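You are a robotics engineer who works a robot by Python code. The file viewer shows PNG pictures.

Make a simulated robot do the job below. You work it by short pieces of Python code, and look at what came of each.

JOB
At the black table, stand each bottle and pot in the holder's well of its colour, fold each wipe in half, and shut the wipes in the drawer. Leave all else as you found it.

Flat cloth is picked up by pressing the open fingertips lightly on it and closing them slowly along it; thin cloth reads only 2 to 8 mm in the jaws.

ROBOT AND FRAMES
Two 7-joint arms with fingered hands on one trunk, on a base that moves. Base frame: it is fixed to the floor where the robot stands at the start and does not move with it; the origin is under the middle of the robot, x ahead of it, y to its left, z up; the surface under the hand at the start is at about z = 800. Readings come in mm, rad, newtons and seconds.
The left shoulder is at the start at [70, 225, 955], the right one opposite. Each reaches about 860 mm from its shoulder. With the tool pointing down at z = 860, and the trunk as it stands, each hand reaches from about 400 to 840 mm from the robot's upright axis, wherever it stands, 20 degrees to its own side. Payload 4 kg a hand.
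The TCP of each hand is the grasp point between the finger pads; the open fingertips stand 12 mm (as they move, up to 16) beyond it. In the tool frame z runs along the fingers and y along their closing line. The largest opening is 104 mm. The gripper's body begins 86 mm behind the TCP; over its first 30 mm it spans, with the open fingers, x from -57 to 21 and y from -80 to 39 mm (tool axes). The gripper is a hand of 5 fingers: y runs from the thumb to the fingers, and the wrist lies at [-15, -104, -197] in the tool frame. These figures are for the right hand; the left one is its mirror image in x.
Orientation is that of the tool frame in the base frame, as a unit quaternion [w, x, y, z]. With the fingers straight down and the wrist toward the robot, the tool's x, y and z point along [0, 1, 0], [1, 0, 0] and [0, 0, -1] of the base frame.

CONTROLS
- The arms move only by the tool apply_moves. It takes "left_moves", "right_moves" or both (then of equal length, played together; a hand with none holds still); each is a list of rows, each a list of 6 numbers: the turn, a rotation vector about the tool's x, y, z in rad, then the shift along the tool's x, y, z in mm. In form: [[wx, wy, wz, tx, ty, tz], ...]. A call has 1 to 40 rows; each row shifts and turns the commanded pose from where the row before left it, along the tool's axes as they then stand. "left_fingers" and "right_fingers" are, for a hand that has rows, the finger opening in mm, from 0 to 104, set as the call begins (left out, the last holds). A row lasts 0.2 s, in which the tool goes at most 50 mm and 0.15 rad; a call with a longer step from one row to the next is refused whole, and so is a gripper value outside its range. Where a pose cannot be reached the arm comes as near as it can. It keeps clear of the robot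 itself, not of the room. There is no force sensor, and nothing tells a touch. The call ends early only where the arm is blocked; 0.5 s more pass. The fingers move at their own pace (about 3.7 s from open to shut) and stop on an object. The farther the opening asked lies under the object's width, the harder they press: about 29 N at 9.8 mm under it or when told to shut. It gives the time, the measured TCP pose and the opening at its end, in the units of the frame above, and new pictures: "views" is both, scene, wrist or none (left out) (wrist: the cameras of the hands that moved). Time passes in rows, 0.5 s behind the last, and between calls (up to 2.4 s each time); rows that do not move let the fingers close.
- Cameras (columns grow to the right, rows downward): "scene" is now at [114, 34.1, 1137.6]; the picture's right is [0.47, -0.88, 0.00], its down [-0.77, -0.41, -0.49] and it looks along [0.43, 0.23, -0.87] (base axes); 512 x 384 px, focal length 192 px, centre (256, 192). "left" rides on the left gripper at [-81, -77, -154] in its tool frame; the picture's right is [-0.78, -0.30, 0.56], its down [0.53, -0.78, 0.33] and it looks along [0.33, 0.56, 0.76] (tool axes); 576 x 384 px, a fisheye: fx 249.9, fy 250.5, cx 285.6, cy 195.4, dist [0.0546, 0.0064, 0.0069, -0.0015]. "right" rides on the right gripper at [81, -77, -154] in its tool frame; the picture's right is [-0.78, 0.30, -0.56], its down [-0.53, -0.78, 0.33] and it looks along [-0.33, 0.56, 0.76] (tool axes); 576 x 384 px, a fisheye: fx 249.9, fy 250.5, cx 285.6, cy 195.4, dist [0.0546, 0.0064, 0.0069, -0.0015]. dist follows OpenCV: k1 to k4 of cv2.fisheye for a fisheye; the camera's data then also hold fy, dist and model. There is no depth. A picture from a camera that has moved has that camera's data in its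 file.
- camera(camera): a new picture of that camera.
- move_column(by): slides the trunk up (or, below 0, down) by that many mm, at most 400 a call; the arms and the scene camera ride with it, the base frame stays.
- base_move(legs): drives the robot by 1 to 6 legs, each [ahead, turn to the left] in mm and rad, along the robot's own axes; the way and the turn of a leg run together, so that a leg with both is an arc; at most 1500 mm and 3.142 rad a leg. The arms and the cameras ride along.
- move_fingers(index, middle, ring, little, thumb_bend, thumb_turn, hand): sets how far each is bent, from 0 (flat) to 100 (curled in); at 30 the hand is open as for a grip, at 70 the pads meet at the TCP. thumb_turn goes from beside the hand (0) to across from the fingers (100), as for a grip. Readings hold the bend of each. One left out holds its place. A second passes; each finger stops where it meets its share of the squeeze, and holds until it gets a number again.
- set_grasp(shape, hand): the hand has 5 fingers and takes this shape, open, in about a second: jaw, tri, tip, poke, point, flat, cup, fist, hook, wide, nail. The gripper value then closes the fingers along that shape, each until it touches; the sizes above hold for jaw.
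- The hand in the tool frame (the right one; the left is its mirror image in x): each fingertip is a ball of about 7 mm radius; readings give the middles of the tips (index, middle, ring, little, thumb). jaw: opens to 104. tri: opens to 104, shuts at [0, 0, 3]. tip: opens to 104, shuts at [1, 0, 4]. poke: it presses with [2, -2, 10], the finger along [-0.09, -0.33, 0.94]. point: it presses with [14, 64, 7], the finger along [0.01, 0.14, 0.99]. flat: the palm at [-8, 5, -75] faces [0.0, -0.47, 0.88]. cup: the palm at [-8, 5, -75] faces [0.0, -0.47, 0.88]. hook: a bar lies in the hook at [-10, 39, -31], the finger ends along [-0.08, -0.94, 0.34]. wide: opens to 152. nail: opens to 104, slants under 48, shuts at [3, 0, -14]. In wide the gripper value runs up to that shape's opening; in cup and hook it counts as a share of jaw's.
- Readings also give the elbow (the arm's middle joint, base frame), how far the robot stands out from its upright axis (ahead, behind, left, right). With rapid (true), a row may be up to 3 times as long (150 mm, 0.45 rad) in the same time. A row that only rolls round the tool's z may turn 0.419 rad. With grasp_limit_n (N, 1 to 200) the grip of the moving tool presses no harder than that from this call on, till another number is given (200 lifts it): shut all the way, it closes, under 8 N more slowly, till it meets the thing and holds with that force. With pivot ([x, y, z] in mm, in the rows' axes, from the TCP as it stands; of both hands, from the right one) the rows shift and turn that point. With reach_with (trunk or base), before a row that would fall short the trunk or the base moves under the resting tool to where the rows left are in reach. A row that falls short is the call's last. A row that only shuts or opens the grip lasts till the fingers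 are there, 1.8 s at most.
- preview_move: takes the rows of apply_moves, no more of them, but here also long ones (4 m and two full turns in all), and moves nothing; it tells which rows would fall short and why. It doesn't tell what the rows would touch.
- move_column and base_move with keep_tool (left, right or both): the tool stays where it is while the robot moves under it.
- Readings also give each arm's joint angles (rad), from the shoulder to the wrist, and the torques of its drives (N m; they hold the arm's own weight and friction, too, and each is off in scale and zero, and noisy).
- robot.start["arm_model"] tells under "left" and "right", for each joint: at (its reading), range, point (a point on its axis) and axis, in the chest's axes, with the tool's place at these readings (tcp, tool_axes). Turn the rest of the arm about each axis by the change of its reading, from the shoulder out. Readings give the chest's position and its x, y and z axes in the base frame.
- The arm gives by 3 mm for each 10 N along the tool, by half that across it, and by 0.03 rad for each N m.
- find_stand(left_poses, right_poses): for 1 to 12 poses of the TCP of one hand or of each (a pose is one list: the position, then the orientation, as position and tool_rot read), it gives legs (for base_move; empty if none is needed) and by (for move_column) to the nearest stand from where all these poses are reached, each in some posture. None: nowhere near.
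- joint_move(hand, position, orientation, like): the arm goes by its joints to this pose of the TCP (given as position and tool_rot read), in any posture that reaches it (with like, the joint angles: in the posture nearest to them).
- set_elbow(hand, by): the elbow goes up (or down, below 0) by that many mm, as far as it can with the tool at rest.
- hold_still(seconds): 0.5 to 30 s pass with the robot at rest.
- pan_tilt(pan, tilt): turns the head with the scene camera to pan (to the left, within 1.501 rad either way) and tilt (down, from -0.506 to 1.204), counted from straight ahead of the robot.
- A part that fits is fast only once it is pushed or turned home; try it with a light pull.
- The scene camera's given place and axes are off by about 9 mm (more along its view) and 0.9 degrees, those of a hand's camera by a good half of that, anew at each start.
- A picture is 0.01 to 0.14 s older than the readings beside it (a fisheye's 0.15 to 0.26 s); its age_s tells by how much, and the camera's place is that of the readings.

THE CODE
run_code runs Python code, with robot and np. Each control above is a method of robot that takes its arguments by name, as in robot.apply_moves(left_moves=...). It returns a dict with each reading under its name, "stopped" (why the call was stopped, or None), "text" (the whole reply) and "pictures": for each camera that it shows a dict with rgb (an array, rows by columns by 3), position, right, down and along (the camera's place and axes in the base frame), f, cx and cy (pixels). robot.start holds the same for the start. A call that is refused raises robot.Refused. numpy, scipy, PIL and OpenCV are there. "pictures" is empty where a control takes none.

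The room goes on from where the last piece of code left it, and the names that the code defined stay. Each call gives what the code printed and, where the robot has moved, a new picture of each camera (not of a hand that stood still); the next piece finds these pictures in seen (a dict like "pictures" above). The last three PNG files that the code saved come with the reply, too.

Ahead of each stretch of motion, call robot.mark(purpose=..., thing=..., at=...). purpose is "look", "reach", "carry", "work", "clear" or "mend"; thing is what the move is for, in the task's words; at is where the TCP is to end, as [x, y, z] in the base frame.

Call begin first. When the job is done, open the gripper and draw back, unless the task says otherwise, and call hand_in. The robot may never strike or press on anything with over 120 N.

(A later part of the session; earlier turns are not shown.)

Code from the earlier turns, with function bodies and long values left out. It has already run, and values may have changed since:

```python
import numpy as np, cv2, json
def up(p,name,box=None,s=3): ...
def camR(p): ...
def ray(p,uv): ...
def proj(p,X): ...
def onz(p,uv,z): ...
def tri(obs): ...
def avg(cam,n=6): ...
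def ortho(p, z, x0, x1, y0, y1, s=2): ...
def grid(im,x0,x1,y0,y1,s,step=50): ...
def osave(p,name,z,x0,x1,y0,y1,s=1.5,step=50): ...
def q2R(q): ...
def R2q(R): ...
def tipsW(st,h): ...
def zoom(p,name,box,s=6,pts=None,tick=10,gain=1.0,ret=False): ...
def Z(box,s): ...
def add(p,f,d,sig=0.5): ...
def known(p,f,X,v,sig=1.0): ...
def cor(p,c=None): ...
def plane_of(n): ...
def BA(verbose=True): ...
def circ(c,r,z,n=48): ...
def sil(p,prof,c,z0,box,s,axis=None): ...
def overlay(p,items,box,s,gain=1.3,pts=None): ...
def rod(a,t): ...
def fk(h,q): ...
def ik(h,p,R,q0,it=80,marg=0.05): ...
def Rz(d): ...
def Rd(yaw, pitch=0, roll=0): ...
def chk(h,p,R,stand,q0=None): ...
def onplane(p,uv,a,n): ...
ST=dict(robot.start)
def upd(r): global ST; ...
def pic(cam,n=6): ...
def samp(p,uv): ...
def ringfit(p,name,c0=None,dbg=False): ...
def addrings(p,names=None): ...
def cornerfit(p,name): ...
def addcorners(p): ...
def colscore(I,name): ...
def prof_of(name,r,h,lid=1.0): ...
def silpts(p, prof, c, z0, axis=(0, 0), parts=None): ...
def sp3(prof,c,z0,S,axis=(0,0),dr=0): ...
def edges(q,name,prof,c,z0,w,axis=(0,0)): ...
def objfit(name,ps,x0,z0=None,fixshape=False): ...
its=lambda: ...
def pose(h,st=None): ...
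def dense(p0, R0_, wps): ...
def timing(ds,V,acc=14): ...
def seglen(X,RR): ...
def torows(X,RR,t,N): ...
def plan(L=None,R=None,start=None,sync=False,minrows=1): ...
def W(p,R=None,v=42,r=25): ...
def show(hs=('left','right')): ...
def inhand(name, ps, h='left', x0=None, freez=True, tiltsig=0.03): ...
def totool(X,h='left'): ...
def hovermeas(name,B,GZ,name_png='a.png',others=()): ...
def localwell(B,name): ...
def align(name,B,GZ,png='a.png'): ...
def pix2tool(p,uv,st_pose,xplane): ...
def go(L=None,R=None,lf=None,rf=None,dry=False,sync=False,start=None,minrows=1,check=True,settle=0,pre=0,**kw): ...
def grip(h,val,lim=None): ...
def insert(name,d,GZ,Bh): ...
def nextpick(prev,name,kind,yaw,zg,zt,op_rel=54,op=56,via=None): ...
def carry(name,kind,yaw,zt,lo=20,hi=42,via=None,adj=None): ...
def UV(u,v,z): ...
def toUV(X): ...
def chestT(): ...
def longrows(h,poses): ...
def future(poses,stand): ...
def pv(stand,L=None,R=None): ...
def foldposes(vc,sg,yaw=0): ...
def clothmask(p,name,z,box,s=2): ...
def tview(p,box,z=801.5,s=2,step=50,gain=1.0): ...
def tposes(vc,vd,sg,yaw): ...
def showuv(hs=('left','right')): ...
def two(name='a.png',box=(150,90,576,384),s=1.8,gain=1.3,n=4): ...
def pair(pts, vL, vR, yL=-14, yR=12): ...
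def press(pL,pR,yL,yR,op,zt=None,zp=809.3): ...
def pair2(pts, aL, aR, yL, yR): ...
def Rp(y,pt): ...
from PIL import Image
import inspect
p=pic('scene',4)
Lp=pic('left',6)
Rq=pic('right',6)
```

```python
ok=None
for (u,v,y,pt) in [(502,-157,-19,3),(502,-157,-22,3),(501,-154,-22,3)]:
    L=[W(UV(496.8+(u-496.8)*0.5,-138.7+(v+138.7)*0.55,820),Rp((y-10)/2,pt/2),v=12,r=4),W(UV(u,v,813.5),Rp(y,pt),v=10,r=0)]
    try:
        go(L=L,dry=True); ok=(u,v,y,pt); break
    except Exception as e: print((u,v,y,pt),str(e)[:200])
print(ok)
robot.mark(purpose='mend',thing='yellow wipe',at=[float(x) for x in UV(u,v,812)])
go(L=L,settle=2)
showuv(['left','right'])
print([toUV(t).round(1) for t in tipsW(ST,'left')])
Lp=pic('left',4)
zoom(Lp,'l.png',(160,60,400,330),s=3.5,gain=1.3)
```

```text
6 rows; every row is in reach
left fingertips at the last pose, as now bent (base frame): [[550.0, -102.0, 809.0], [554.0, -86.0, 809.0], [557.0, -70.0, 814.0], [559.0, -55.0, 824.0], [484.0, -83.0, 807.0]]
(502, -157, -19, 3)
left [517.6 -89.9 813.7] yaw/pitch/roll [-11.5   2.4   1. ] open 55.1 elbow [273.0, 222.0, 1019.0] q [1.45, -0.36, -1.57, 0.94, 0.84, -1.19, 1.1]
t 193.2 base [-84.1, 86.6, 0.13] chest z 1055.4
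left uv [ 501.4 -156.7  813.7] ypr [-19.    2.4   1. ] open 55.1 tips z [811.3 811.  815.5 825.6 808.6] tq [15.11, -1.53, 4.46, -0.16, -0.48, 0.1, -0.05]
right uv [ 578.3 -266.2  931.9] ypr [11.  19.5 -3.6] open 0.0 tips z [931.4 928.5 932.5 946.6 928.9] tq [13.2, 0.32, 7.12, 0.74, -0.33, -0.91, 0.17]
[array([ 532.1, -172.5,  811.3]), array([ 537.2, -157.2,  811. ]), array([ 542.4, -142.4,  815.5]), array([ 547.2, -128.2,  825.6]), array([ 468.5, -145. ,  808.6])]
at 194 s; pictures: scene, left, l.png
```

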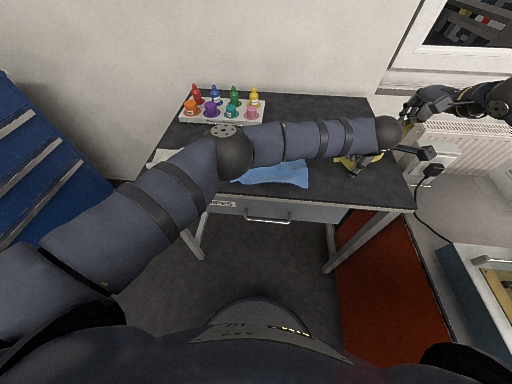

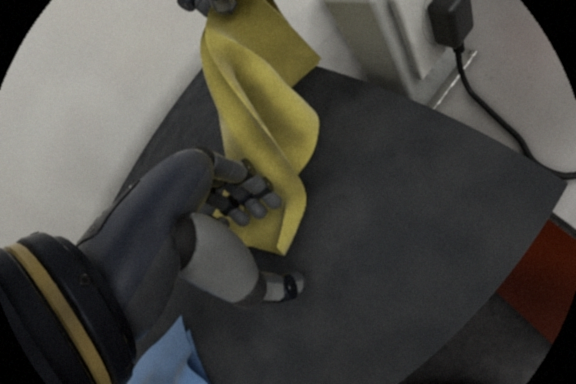

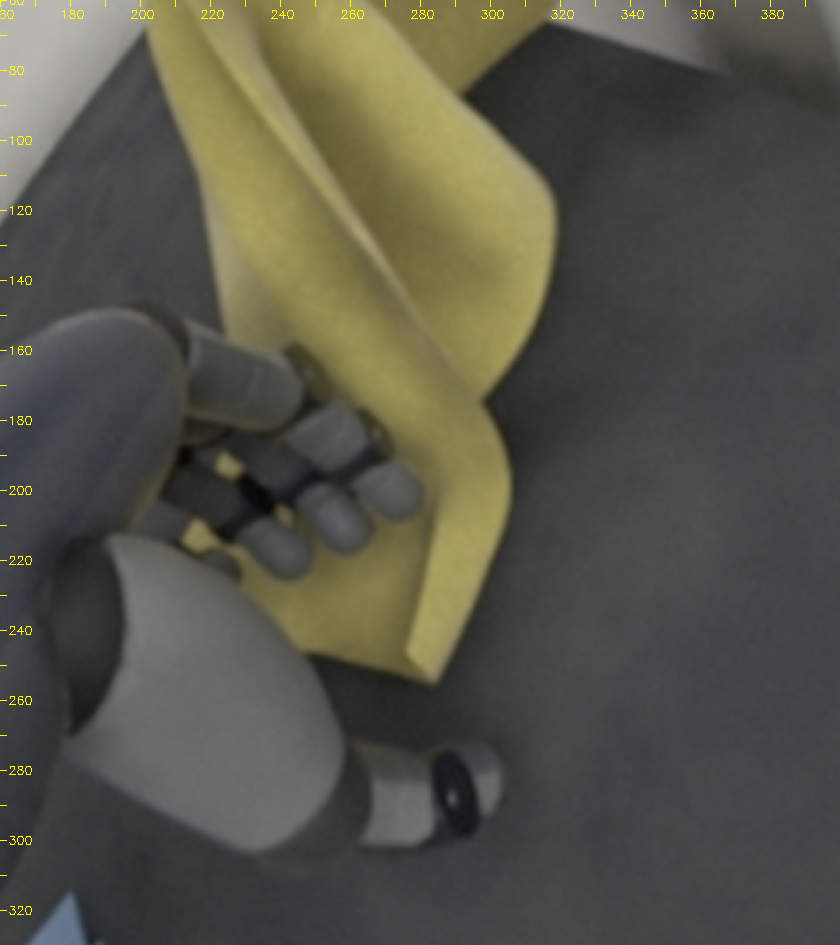

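```python
Lp=pic('left',6); Rq=pic('right',6)
pl,Rl=pose('left')
print(pl)
cl=cor(Lp)
def Tl(x): return pl+Rl@np.array(x,float)
pts=[]
for x in [(0,-34,4),(0,-20,4),(0,-8,3),(0,0,3),(-6,7,4),(11,7,4),(-6,20,4),(-6,34,4),(11,34,4)]:
    q=proj(cl,Tl(x)); print(x,np.round(q,1)); pts.append(q)
for uv in [(283,254),(277,246),(245,245),(285,205),(305,200),(297,175)]:
    print(uv,[np.round(Rl.T@(onz(cl,uv,z)-pl),1) for z in (803,812,820)])
zoom(Lp,'l.png',(200,140,340,310),s=6,gain=1.3,pts=pts)
zoom(Rq,'r.png',(0,130,340,330),s=3.5,gain=1.3)
```

```text
[517.6 -89.9 813.7]
(0, -34, 4) [293.9 281.6]
(0, -20, 4) [287.9 264.1]
(0, -8, 3) [282.4 249.6]
(0, 0, 3) [279.3 240.4]
(-6, 7, 4) [283.4 229.2]
(11, 7, 4) [266.9 239.4]
(-6, 20, 4) [278.6 215.4]
(-6, 34, 4) [273.8 201.5]
(11, 34, 4) [258.7 211.9]
(283, 254) [array([ 4.8, -8.2, 10.4]), array([ -0.3, -12.2,   1.2]), array([ -4.8, -15.7,  -7.1])]
(277, 246) [array([ 7.9,  0.7, 10.9]), array([ 2.7, -3.8,  1.6]), array([-2. , -7.8, -6.7])]
(245, 245) [array([39.9, 18.2, 12.2]), array([32.8, 12.7,  2.8]), array([26.5,  7.8, -5.5])]
(285, 205) [array([-10.9,  30.1,  11.8]), array([-15.1,  24. ,   2.5]), array([-18.9,  18.5,  -5.8])]
(305, 200) [array([-29.2,  23.1,  11.2]), array([-32.3,  17.4,   1.9]), array([-35.1,  12.2,  -6.4])]
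(297, 175) [array([-31.1,  49.3,  12.3]), array([-34.2,  42. ,   2.9]), array([-36.9,  35.6,  -5.4])]
at 194 s; pictures: l.png, r.png
```

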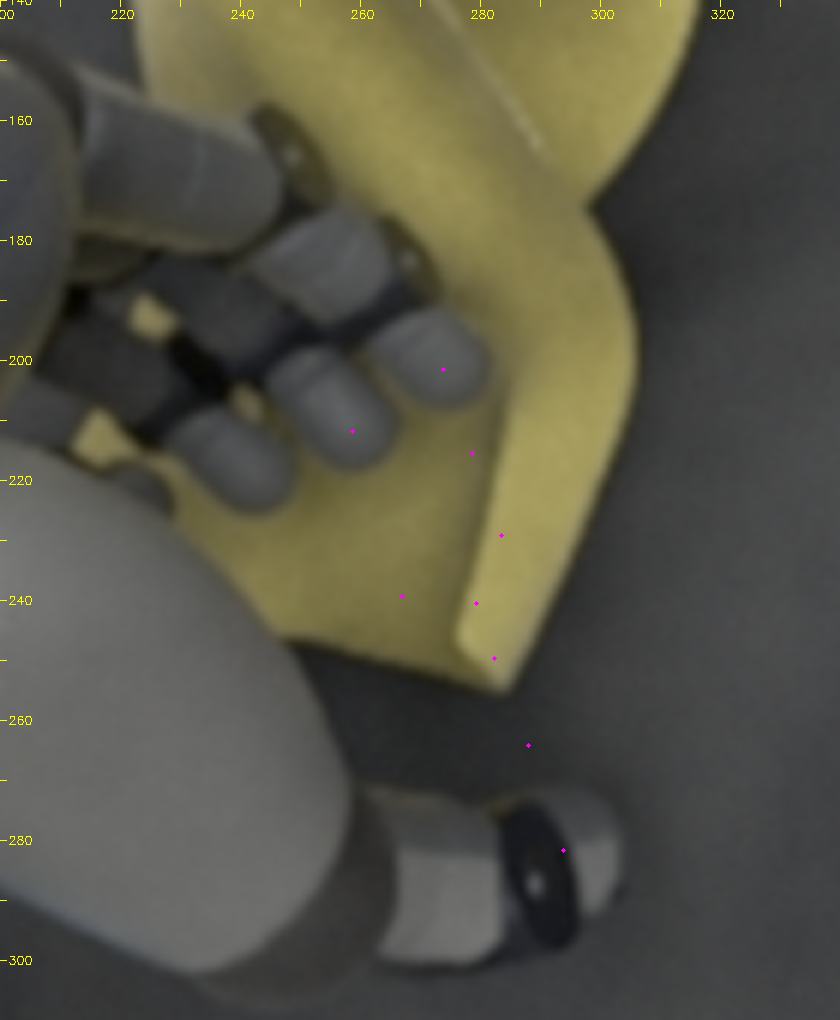

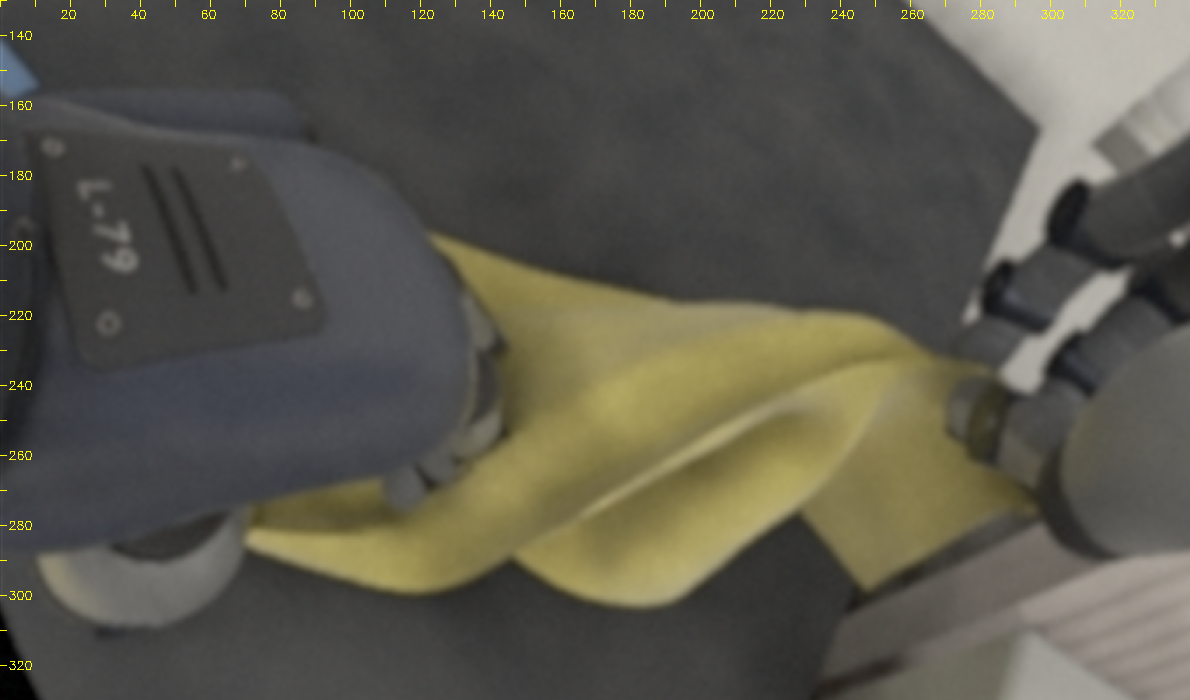

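```python
robot.mark(purpose='mend',thing='yellow wipe',at=[float(x) for x in UV(501,-156.5,812)])
rows=[[0,0,0,0,0,2.0]]+[[0]*6]*14
r=robot.apply_moves(left_moves=rows,left_fingers=0,grasp_limit_n=15); upd(r)
print(r['stopped'])
showuv(['left','right'])
Lp=pic('left',4); Rq=pic('right',4)
zoom(Lp,'l.png',(200,110,360,310),s=5,gain=1.3)
zoom(Rq,'r.png',(0,130,340,330),s=3.5,gain=1.3)
```

```text
None
left uv [ 502.5 -157.7  812.5] ypr [-19.1   2.7   0.9] open 1.1 tips z [809.1 809.  812.2 825.8 810.8] tq [13.27, -1.73, 4.02, 0.73, 0.04, -0.07, -0.02]
right uv [ 578.4 -266.2  932. ] ypr [11.  19.5 -3.6] open 0.0 tips z [931.5 928.6 932.6 946.7 929. ] tq [13.19, 0.71, 7.29, 0.64, -0.35, -0.91, 0.18]
at 198 s; pictures: scene, left, l.png, r.png
```

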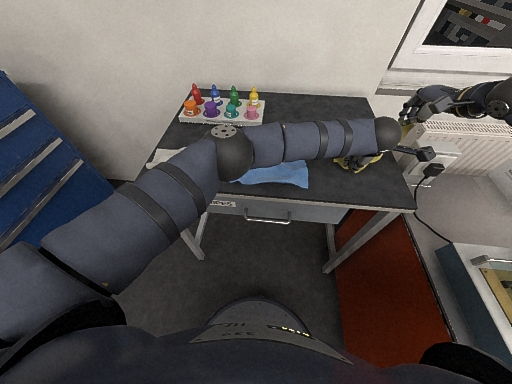

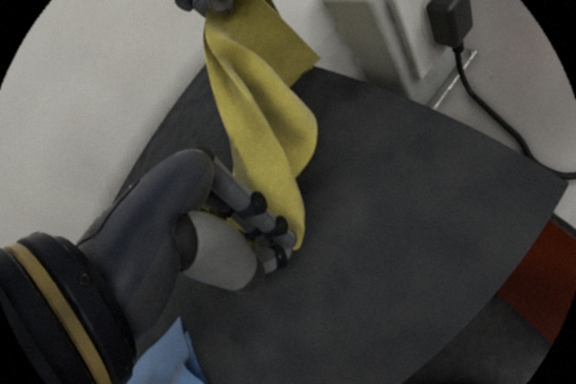

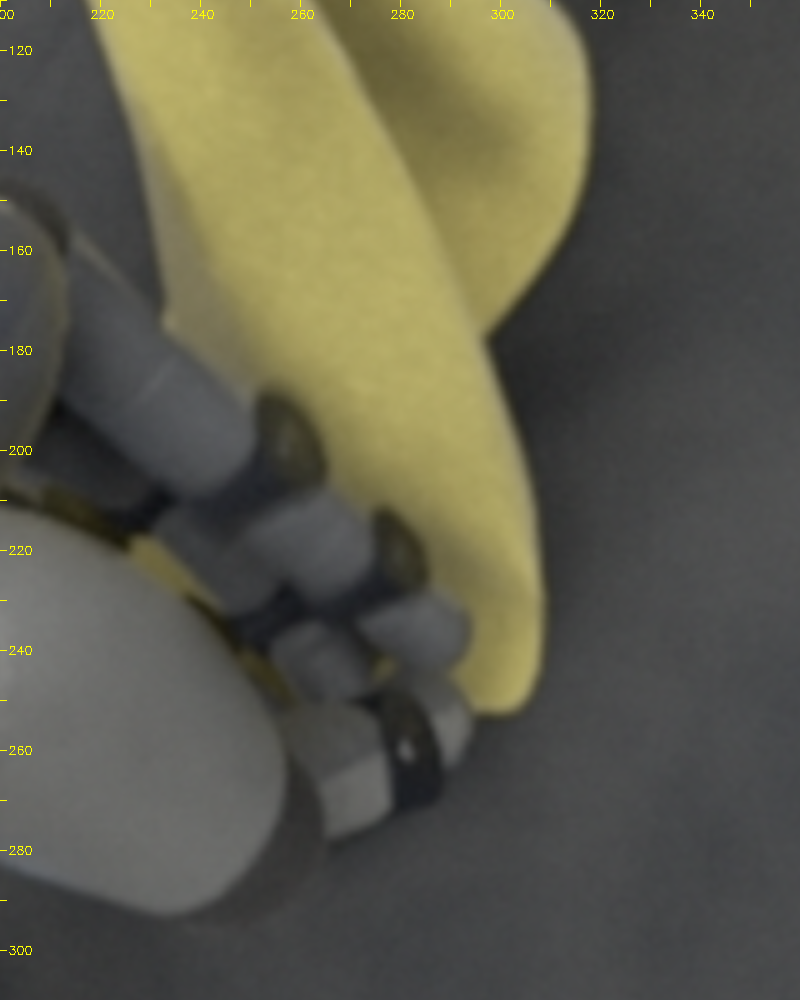

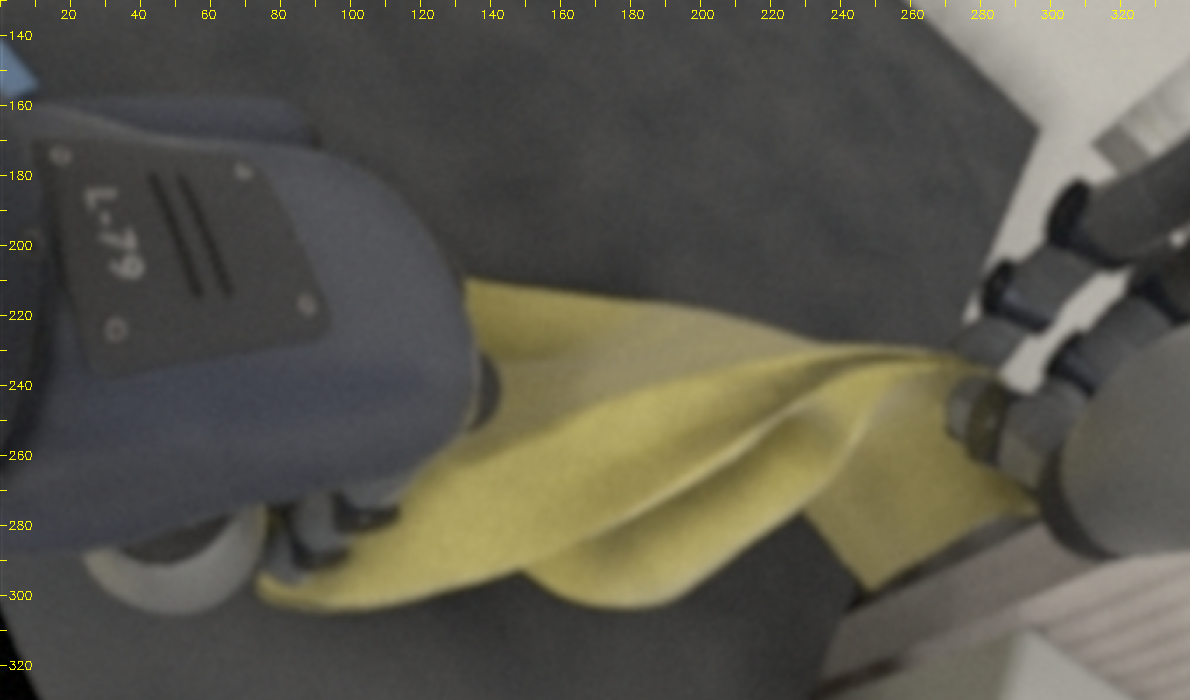

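```python
robot.mark(purpose='mend',thing='yellow wipe',at=[float(x) for x in UV(515,-135,850)])
go(L=[W(UV(505,-152,826),Rp(-18,4),v=7,r=4),W(UV(515,-135,850),Rp(-16,8),v=12,r=0)],settle=2)
showuv(['left','right'])
Lp=pic('left',4); Rq=pic('right',4)
zoom(Lp,'l.png',(160,0,400,330),s=3.5,gain=1.3)
zoom(Rq,'r.png',(0,130,340,330),s=3.5,gain=1.3)
```

```text
left [528.  -66.1 846.6] yaw/pitch/roll [-8.5  7.5  2.5] open 0.0 elbow [280.0, 246.0, 1034.0] q [1.5, -0.29, -1.57, 1.08, 0.77, -1.26, 1.2]
t 199.5 base [-84.1, 86.6, 0.13] chest z 1055.3
left uv [ 514.9 -134.5  846.6] ypr [-16.    7.5   2.5] open 0.0 tips z [843.7 843.1 847.3 865.5 843.9] tq [17.55, -1.22, 6.49, -0.37, -0.84, 0.32, 0.0]
right uv [ 578.9 -266.5  931.6] ypr [10.8 19.2 -3.5] open 0.0 tips z [931.  928.2 932.2 946.2 928.6] tq [13.17, 0.52, 7.22, 0.58, -0.28, -0.88, 0.16]
at 200 s; pictures: scene, left, l.png, r.png
```

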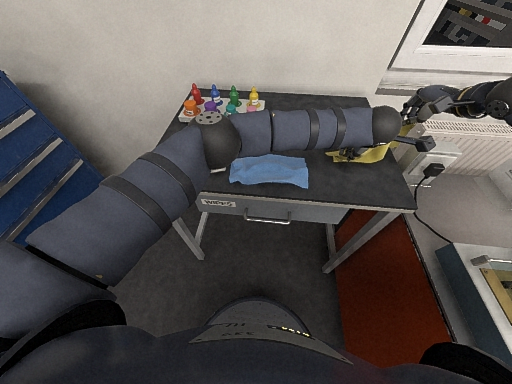

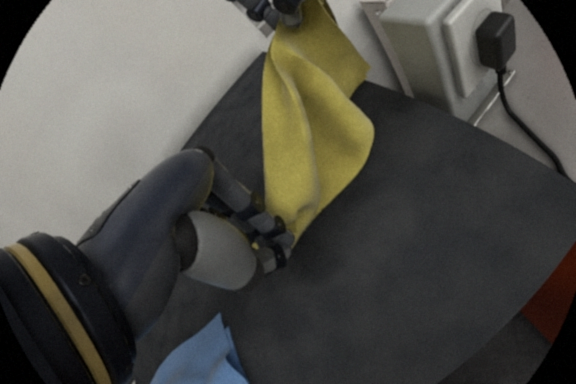

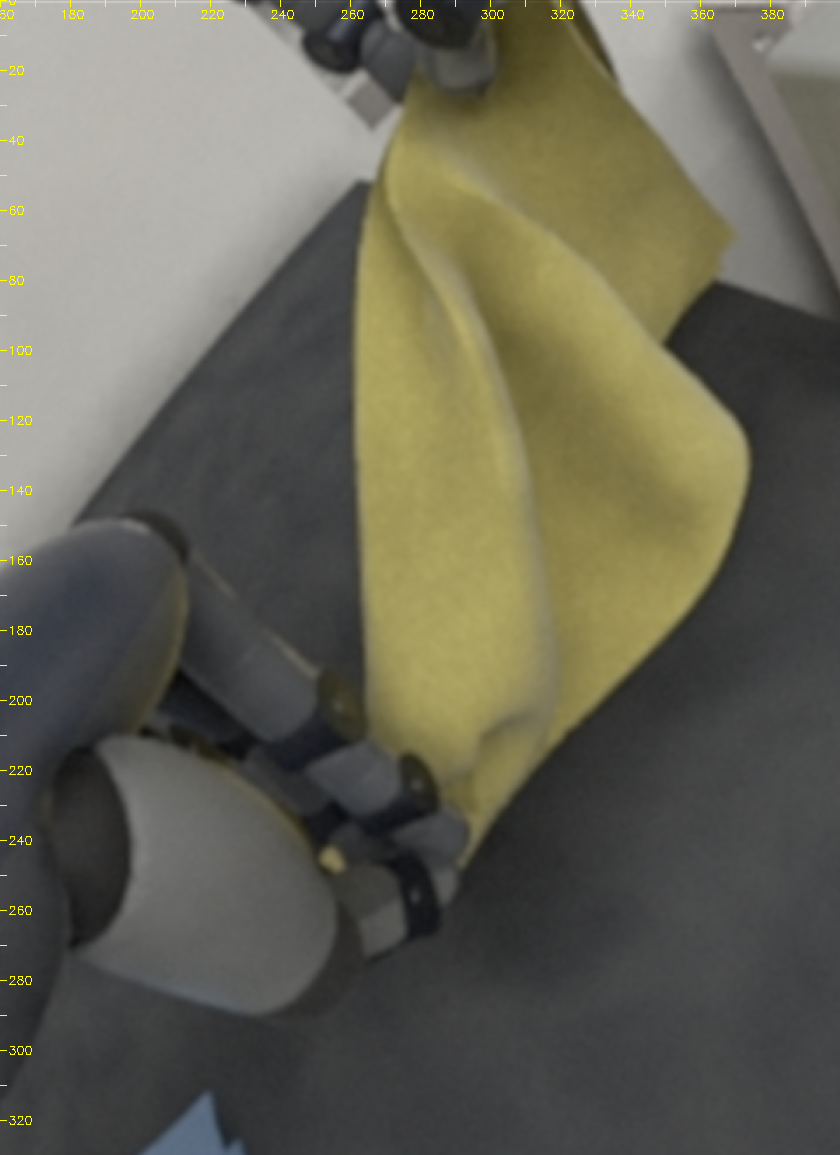

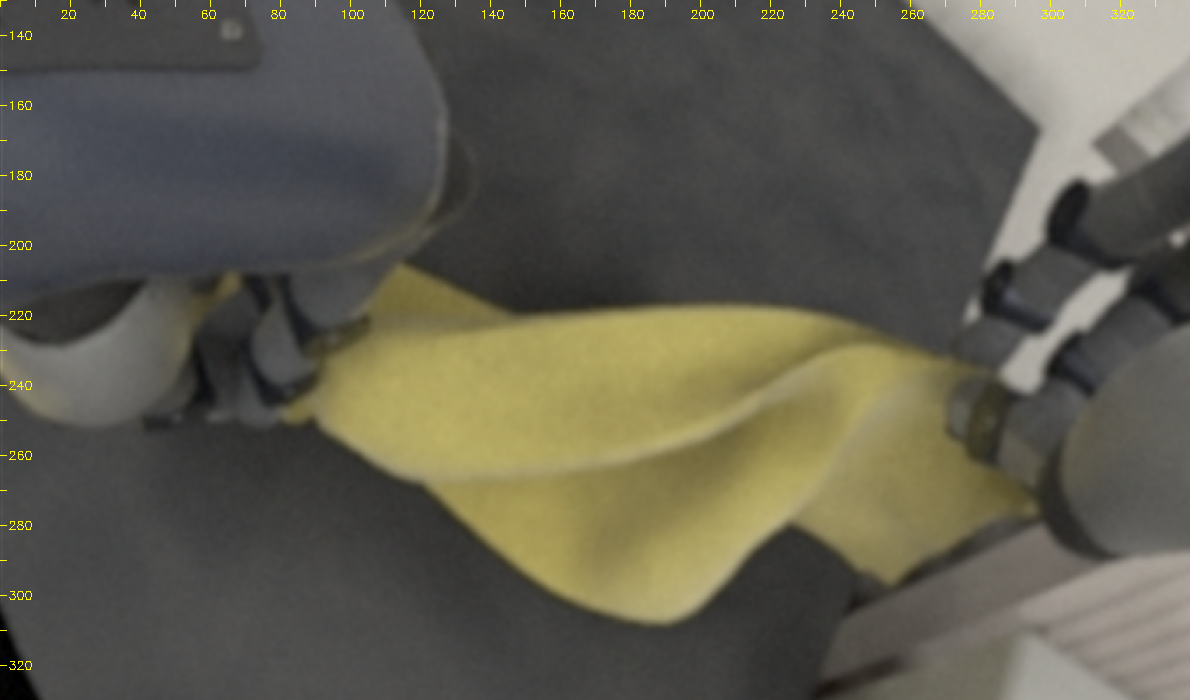

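```python
robot.mark(purpose='mend',thing='yellow wipe',at=[float(x) for x in UV(578,-76,932)])
go(L=[W(UV(548,-104,892),Rp(-13,15),v=16,r=15),W(UV(578,-76,932),Rp(-11,20),v=14,r=0)],settle=2)
showuv(['left','right'])
Lp=pic('left',4); Rq=pic('right',4)
zoom(Lp,'l.png',(160,0,480,384),s=3,gain=1.3)
zoom(Rq,'r.png',(0,60,400,384),s=3,gain=1.3)
p=pic('scene',6)
zoom(p,'s.png',(290,70,450,210),s=6,gain=1.2)
```

```text
left [582.8  -0.  932.2] yaw/pitch/roll [-4.3 19.5  3.8] open 0.0 elbow [288.0, 296.0, 1072.0] q [1.62, -0.14, -1.55, 1.19, 0.67, -1.27, 1.25]
t 201.8 base [-84.1, 86.6, 0.13] chest z 1055.0
left uv [577.8 -76.1 932.2] ypr [-11.8  19.5   3.8] open 0.0 tips z [928.9 928.4 933.3 959.7 927.9] tq [18.56, 0.38, 6.83, -0.62, -1.07, 0.2, 0.11]
right uv [ 579.  -266.3  931.5] ypr [11.  19.2 -3.5] open 0.0 tips z [930.9 928.1 932.1 946.1 928.5] tq [13.06, 1.01, 7.14, 0.54, -0.36, -0.85, 0.21]
at 203 s; pictures: scene, left, l.png, r.png, s.png
```

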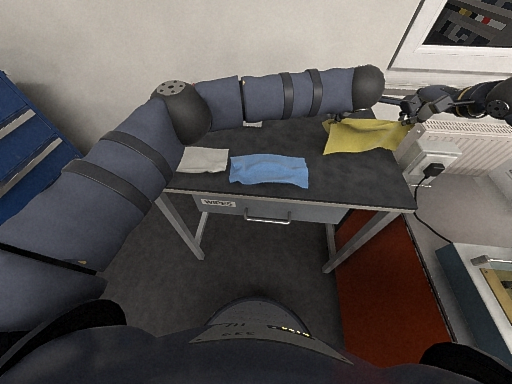

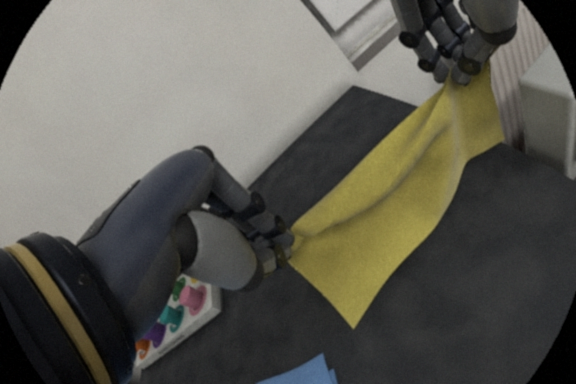

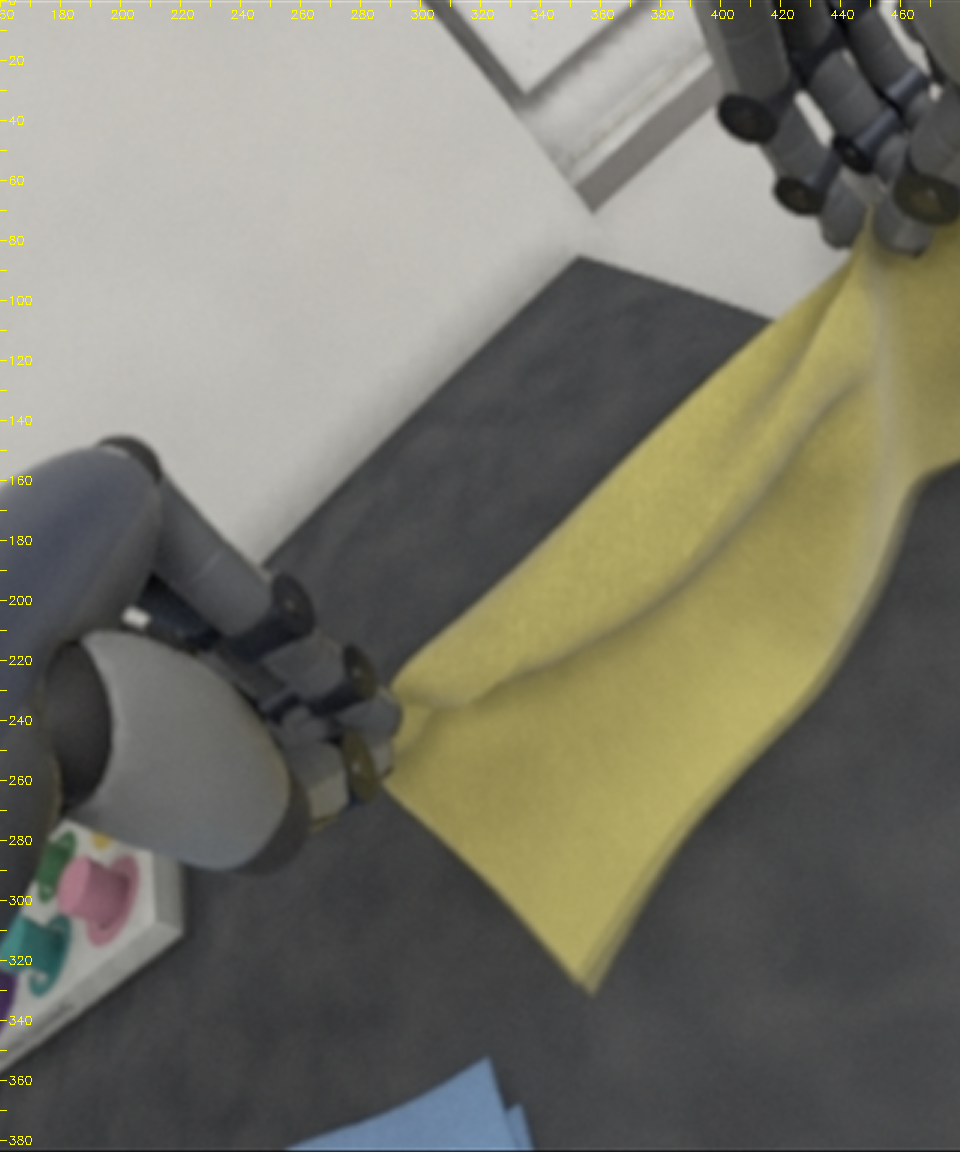

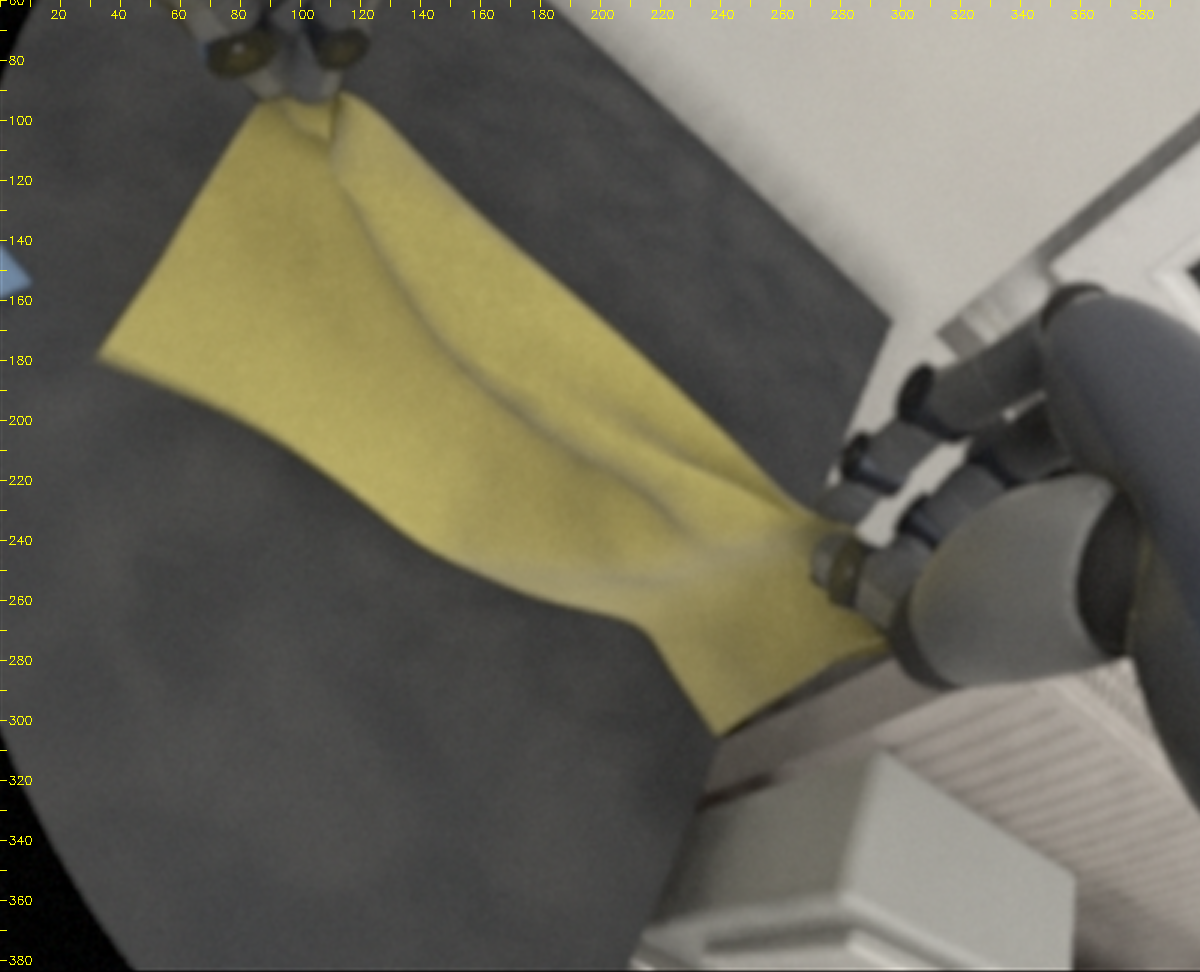

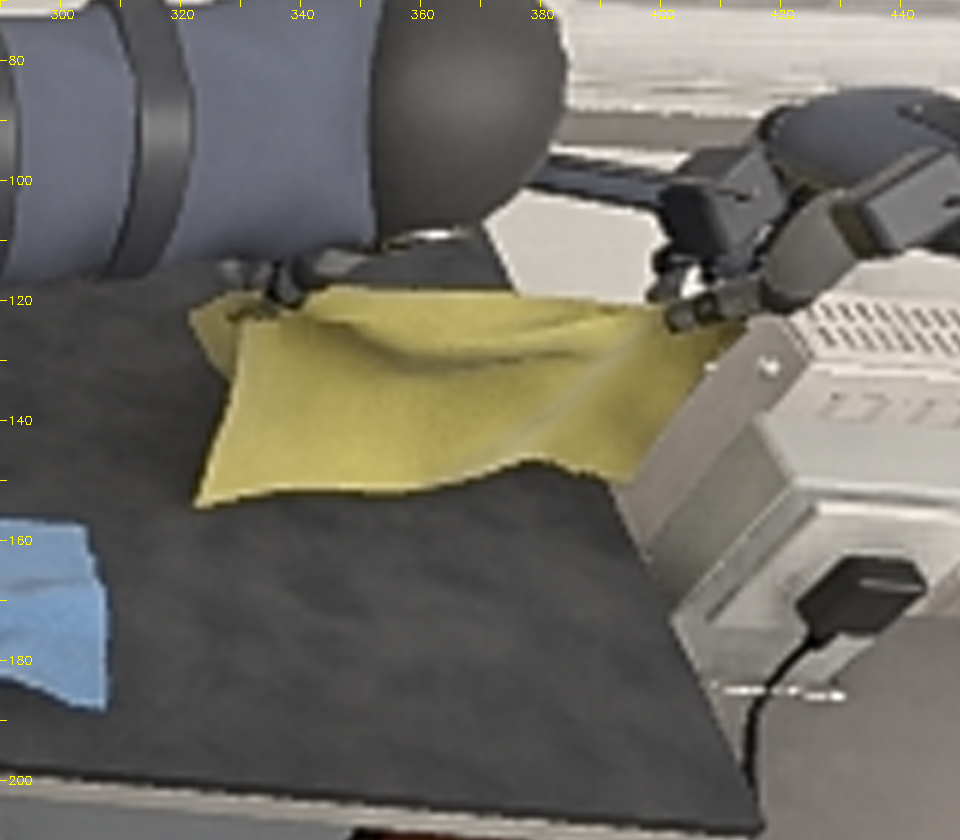

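```python
cl,cr,cs=cor(Lp),cor(Rq),cor(p)
def t3(*a):
    X=tri(list(a))
    return X
for name,a in [('nearL',[(cl,(355,329)),(cr,(33,178)),(cs,(322.7,154))]),('nearR',[(cl,(502,143)),(cr,(240,305)),(cs,(395,150))])]:
    X=tri(a); print(name,X if isinstance(X,tuple) else toUV(X).round(1))
    if isinstance(X,tuple): print(toUV(X[0]).round(1))
zoom(Lp,'l.png',(300,260,420,350),s=8,gain=1.5)
zoom(Lp,'l2.png',(420,20,540,190),s=6,gain=1.5)
```

```text
nearL (array([535.5,   9. , 827.2]), [array([-1.2, -0. ]), array([ 0.4, -0.5]), array([0.3, 0.4])])
[532.1 -61.  827.2]
nearR (array([ 607.4, -215.2,  829.4]), [array([ 2.1, -3.1]), array([-1.3, -1.2]), array([-0.7,  0.3])])
[ 574.1 -292.6  829.4]
at 203 s; pictures: l.png, l2.png
```

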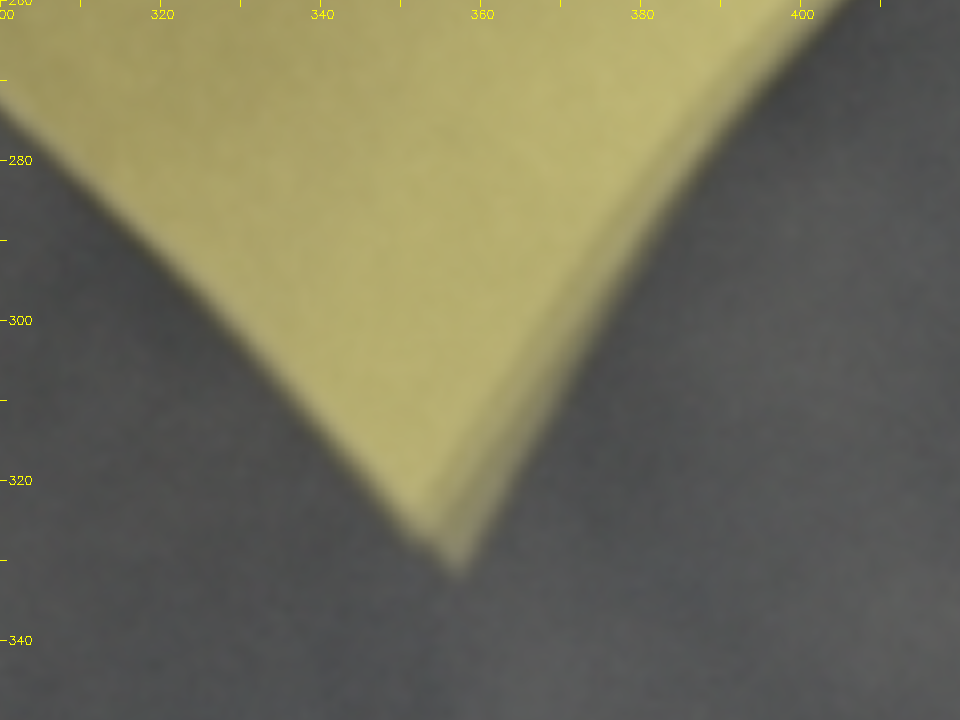

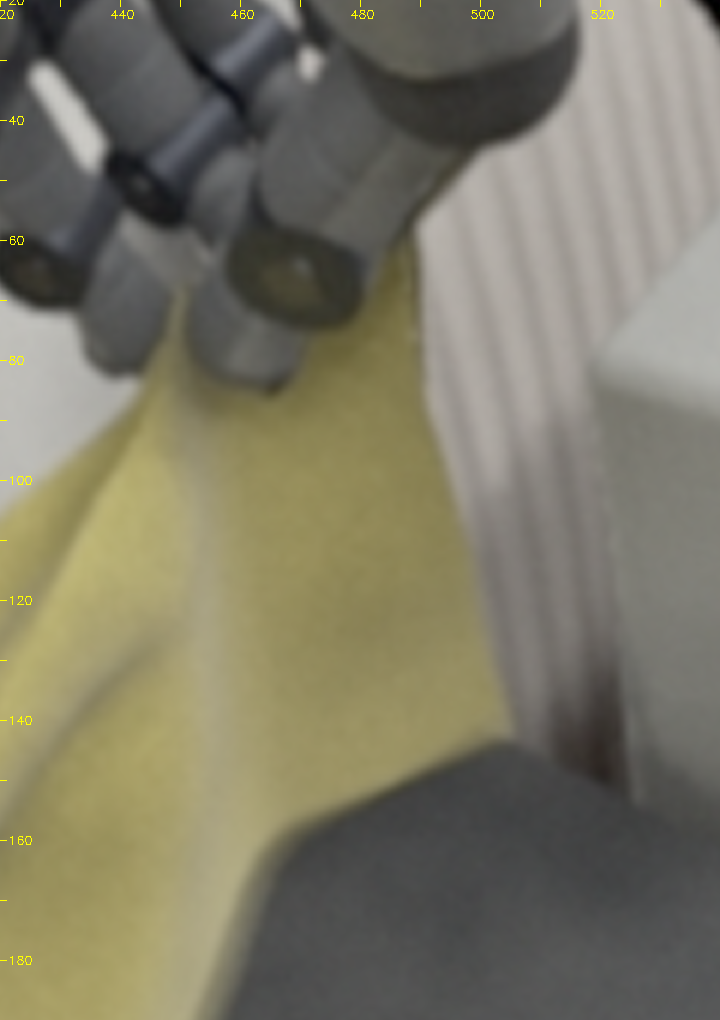

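```python
lay=[(598,906,20,6,14,12),(560,891,20,10,15,25),(508,868,20,14,16,25),(450,823,20,15,15,8),(434,821,20,15,9,0)]
kw=pair2(lay,(0,-76),(0,-266),-11,10)
go(**kw,sync=True,dry=True)
```

```text
16 rows; every row is in reach
left fingertips at the last pose, as now bent (base frame): [[437.0, -9.0, 818.0], [437.0, 7.0, 818.0], [439.0, 25.0, 822.0], [475.0, 36.0, 849.0], [430.0, -1.0, 817.0]]
right fingertips at the last pose, as now bent (base frame): [[471.0, -181.0, 819.0], [469.0, -204.0, 817.0], [472.0, -217.0, 821.0], [473.0, -233.0, 835.0], [459.0, -189.0, 818.0]]
at 203 s; pictures: scene
```

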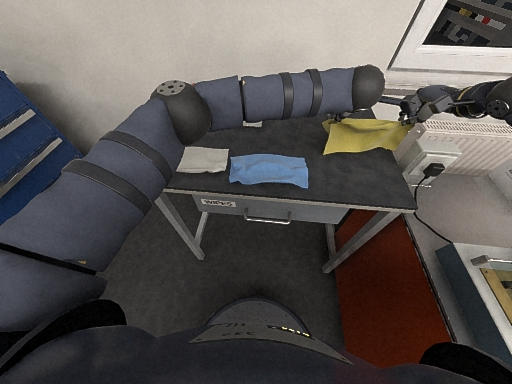

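```python
robot.mark(purpose='work',thing='yellow wipe',at=[float(x) for x in UV(434,-61,821)])
go(**kw,sync=True,settle=2)
showuv(['left','right'])
Lp=pic('left',4); Rq=pic('right',4)
zoom(Lp,'l.png',(160,0,520,330),s=3,gain=1.3)
zoom(Rq,'r.png',(40,20,400,340),s=3,gain=1.3)
p=pic('scene',6)
zoom(p,'s.png',(290,100,450,220),s=6,gain=1.2)
```

```text
left [438.2  -3.5 820.7] yaw/pitch/roll [-4.3 19.7  3.8] open 0.0 elbow [280.0, 321.0, 980.0] q [1.34, -0.06, -1.63, 1.72, 0.35, -1.62, 1.54]
right [ 463.7 -191.8  820.3] yaw/pitch/roll [17.9 19.9 -3.5] open 0.0 elbow [86.0, -451.0, 1046.0] q [1.19, 1.55, -1.48, 2.21, -2.64, 0.61, -2.1]
t 206.9 base [-84.1, 86.6, 0.13] chest z 1055.0
left uv [434.  -60.7 820.7] ypr [-11.8  19.7   3.8] open 0.0 tips z [817.4 816.9 821.8 848.3 816.4] tq [15.78, -2.0, 7.34, 0.85, -0.85, -0.14, -0.04]
right uv [ 434.7 -250.7  820.3] ypr [10.4 19.9 -3.5] open 0.0 tips z [819.9 816.9 820.9 834.9 817.3] tq [6.93, 4.73, 5.72, 1.42, -0.53, -0.39, 0.22]
at 207 s; pictures: scene, right, left, l.png, r.png, s.png
```

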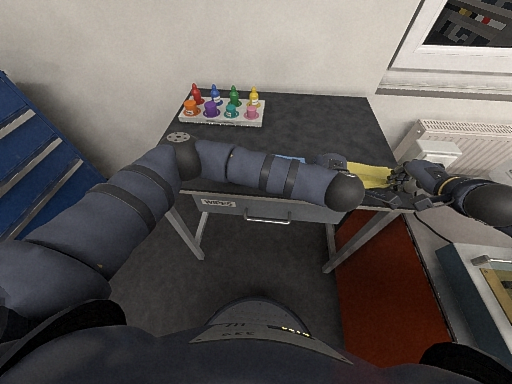

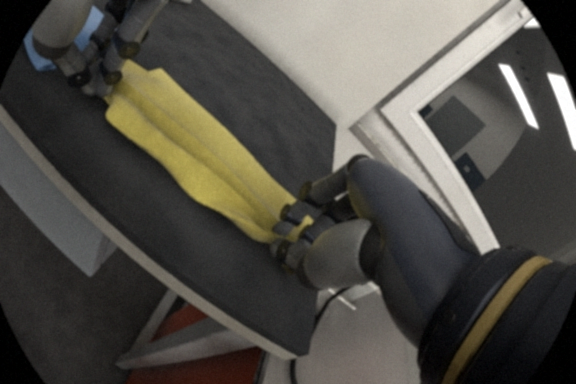

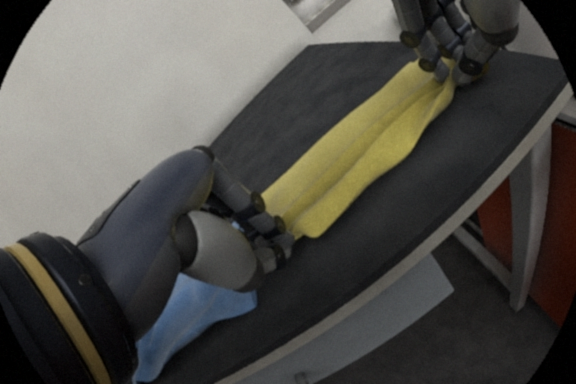

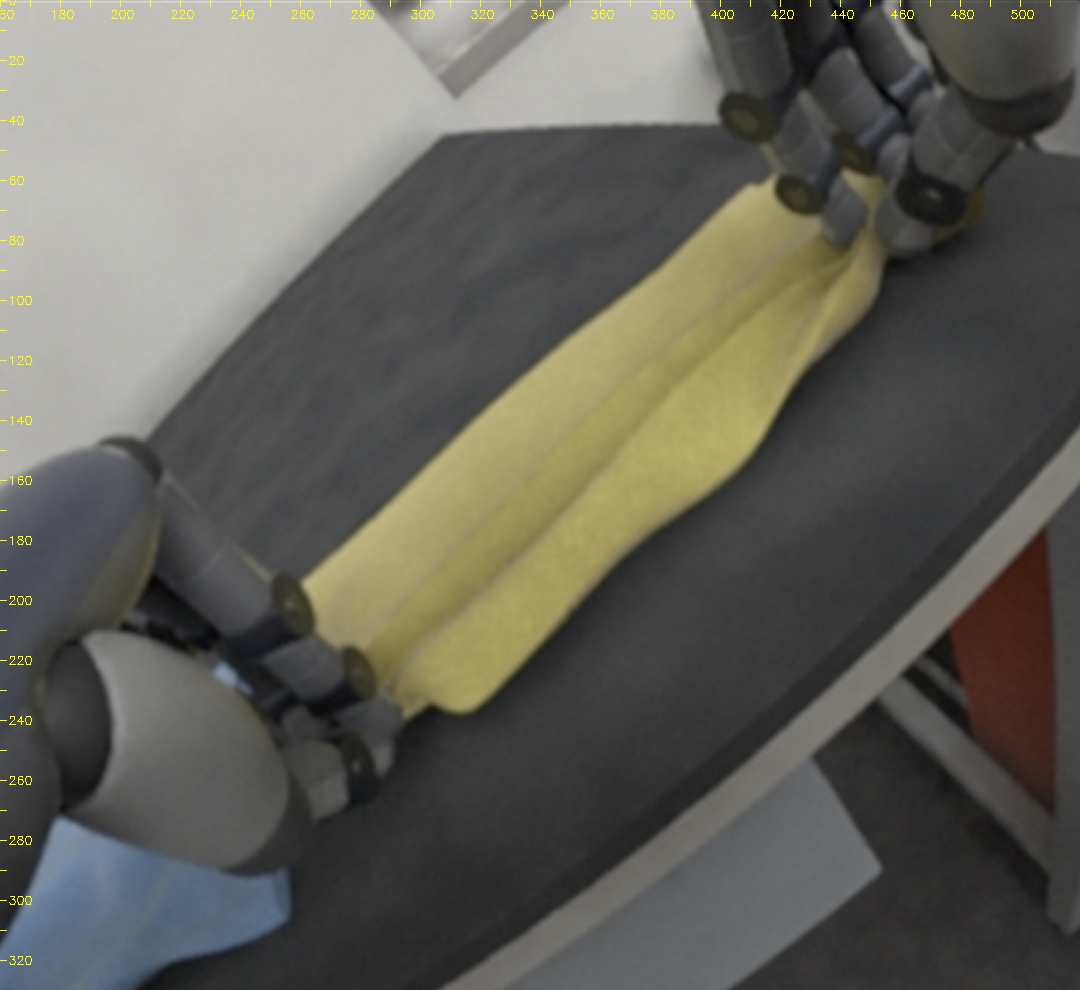

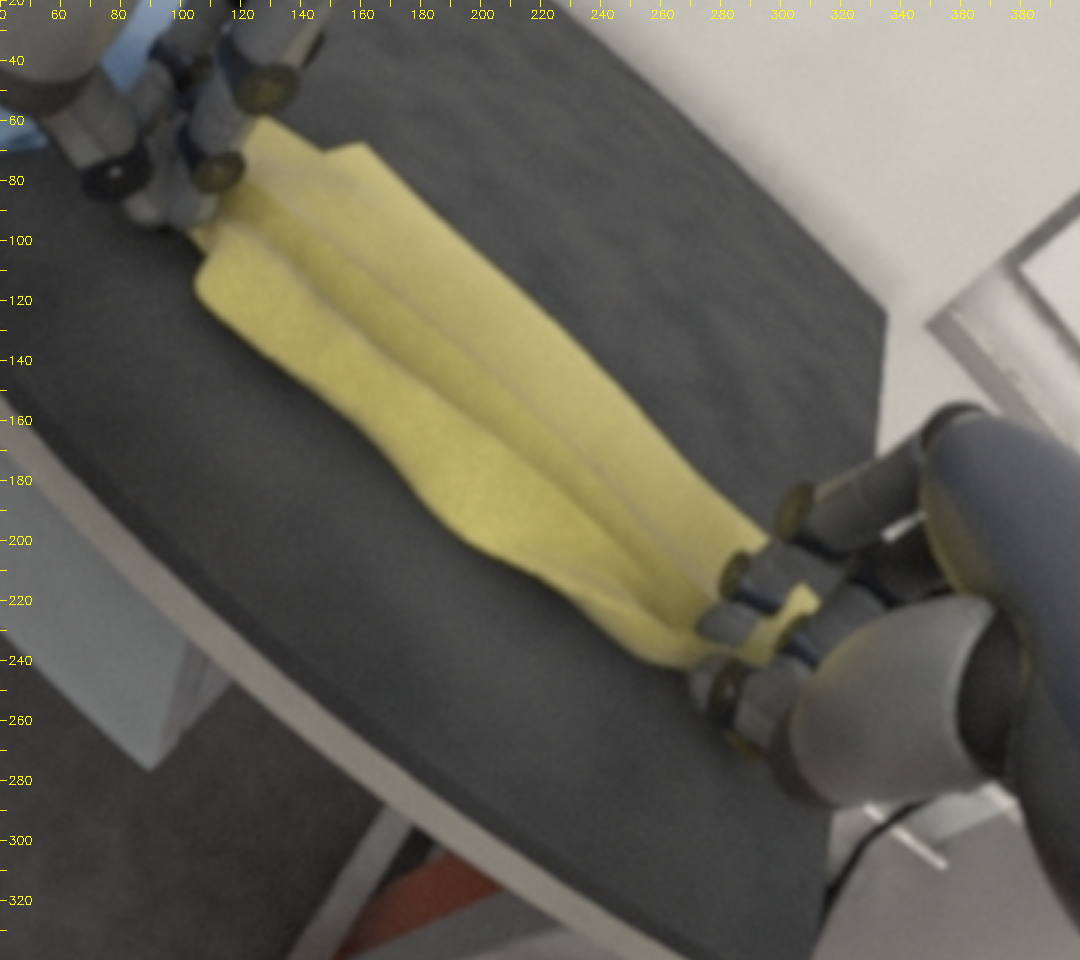

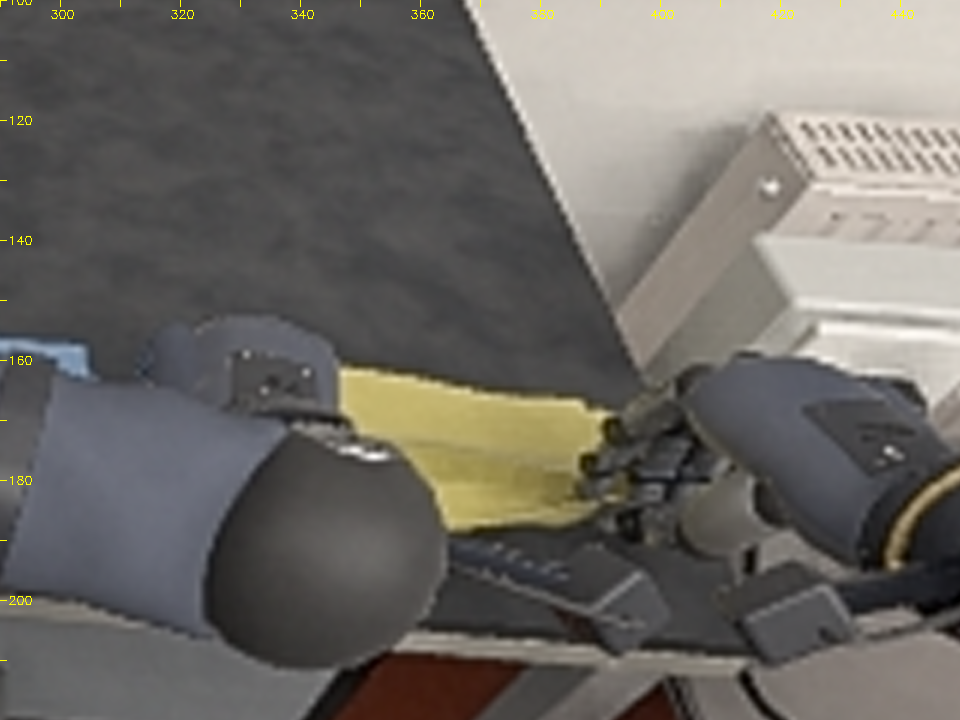

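```python
a=tview(Rq,(380,620,-320,10),z=803,s=3,gain=1.3)
b=tview(Lp,(380,620,-320,10),z=803,s=3,gain=1.3)
Image.fromarray(np.vstack([a,b]).astype(np.uint8)).save('t.png')
zoom(Rq,'r.png',(80,30,200,140),s=8,gain=1.4)
```

```text
at 207 s; pictures: t.png, r.png
```

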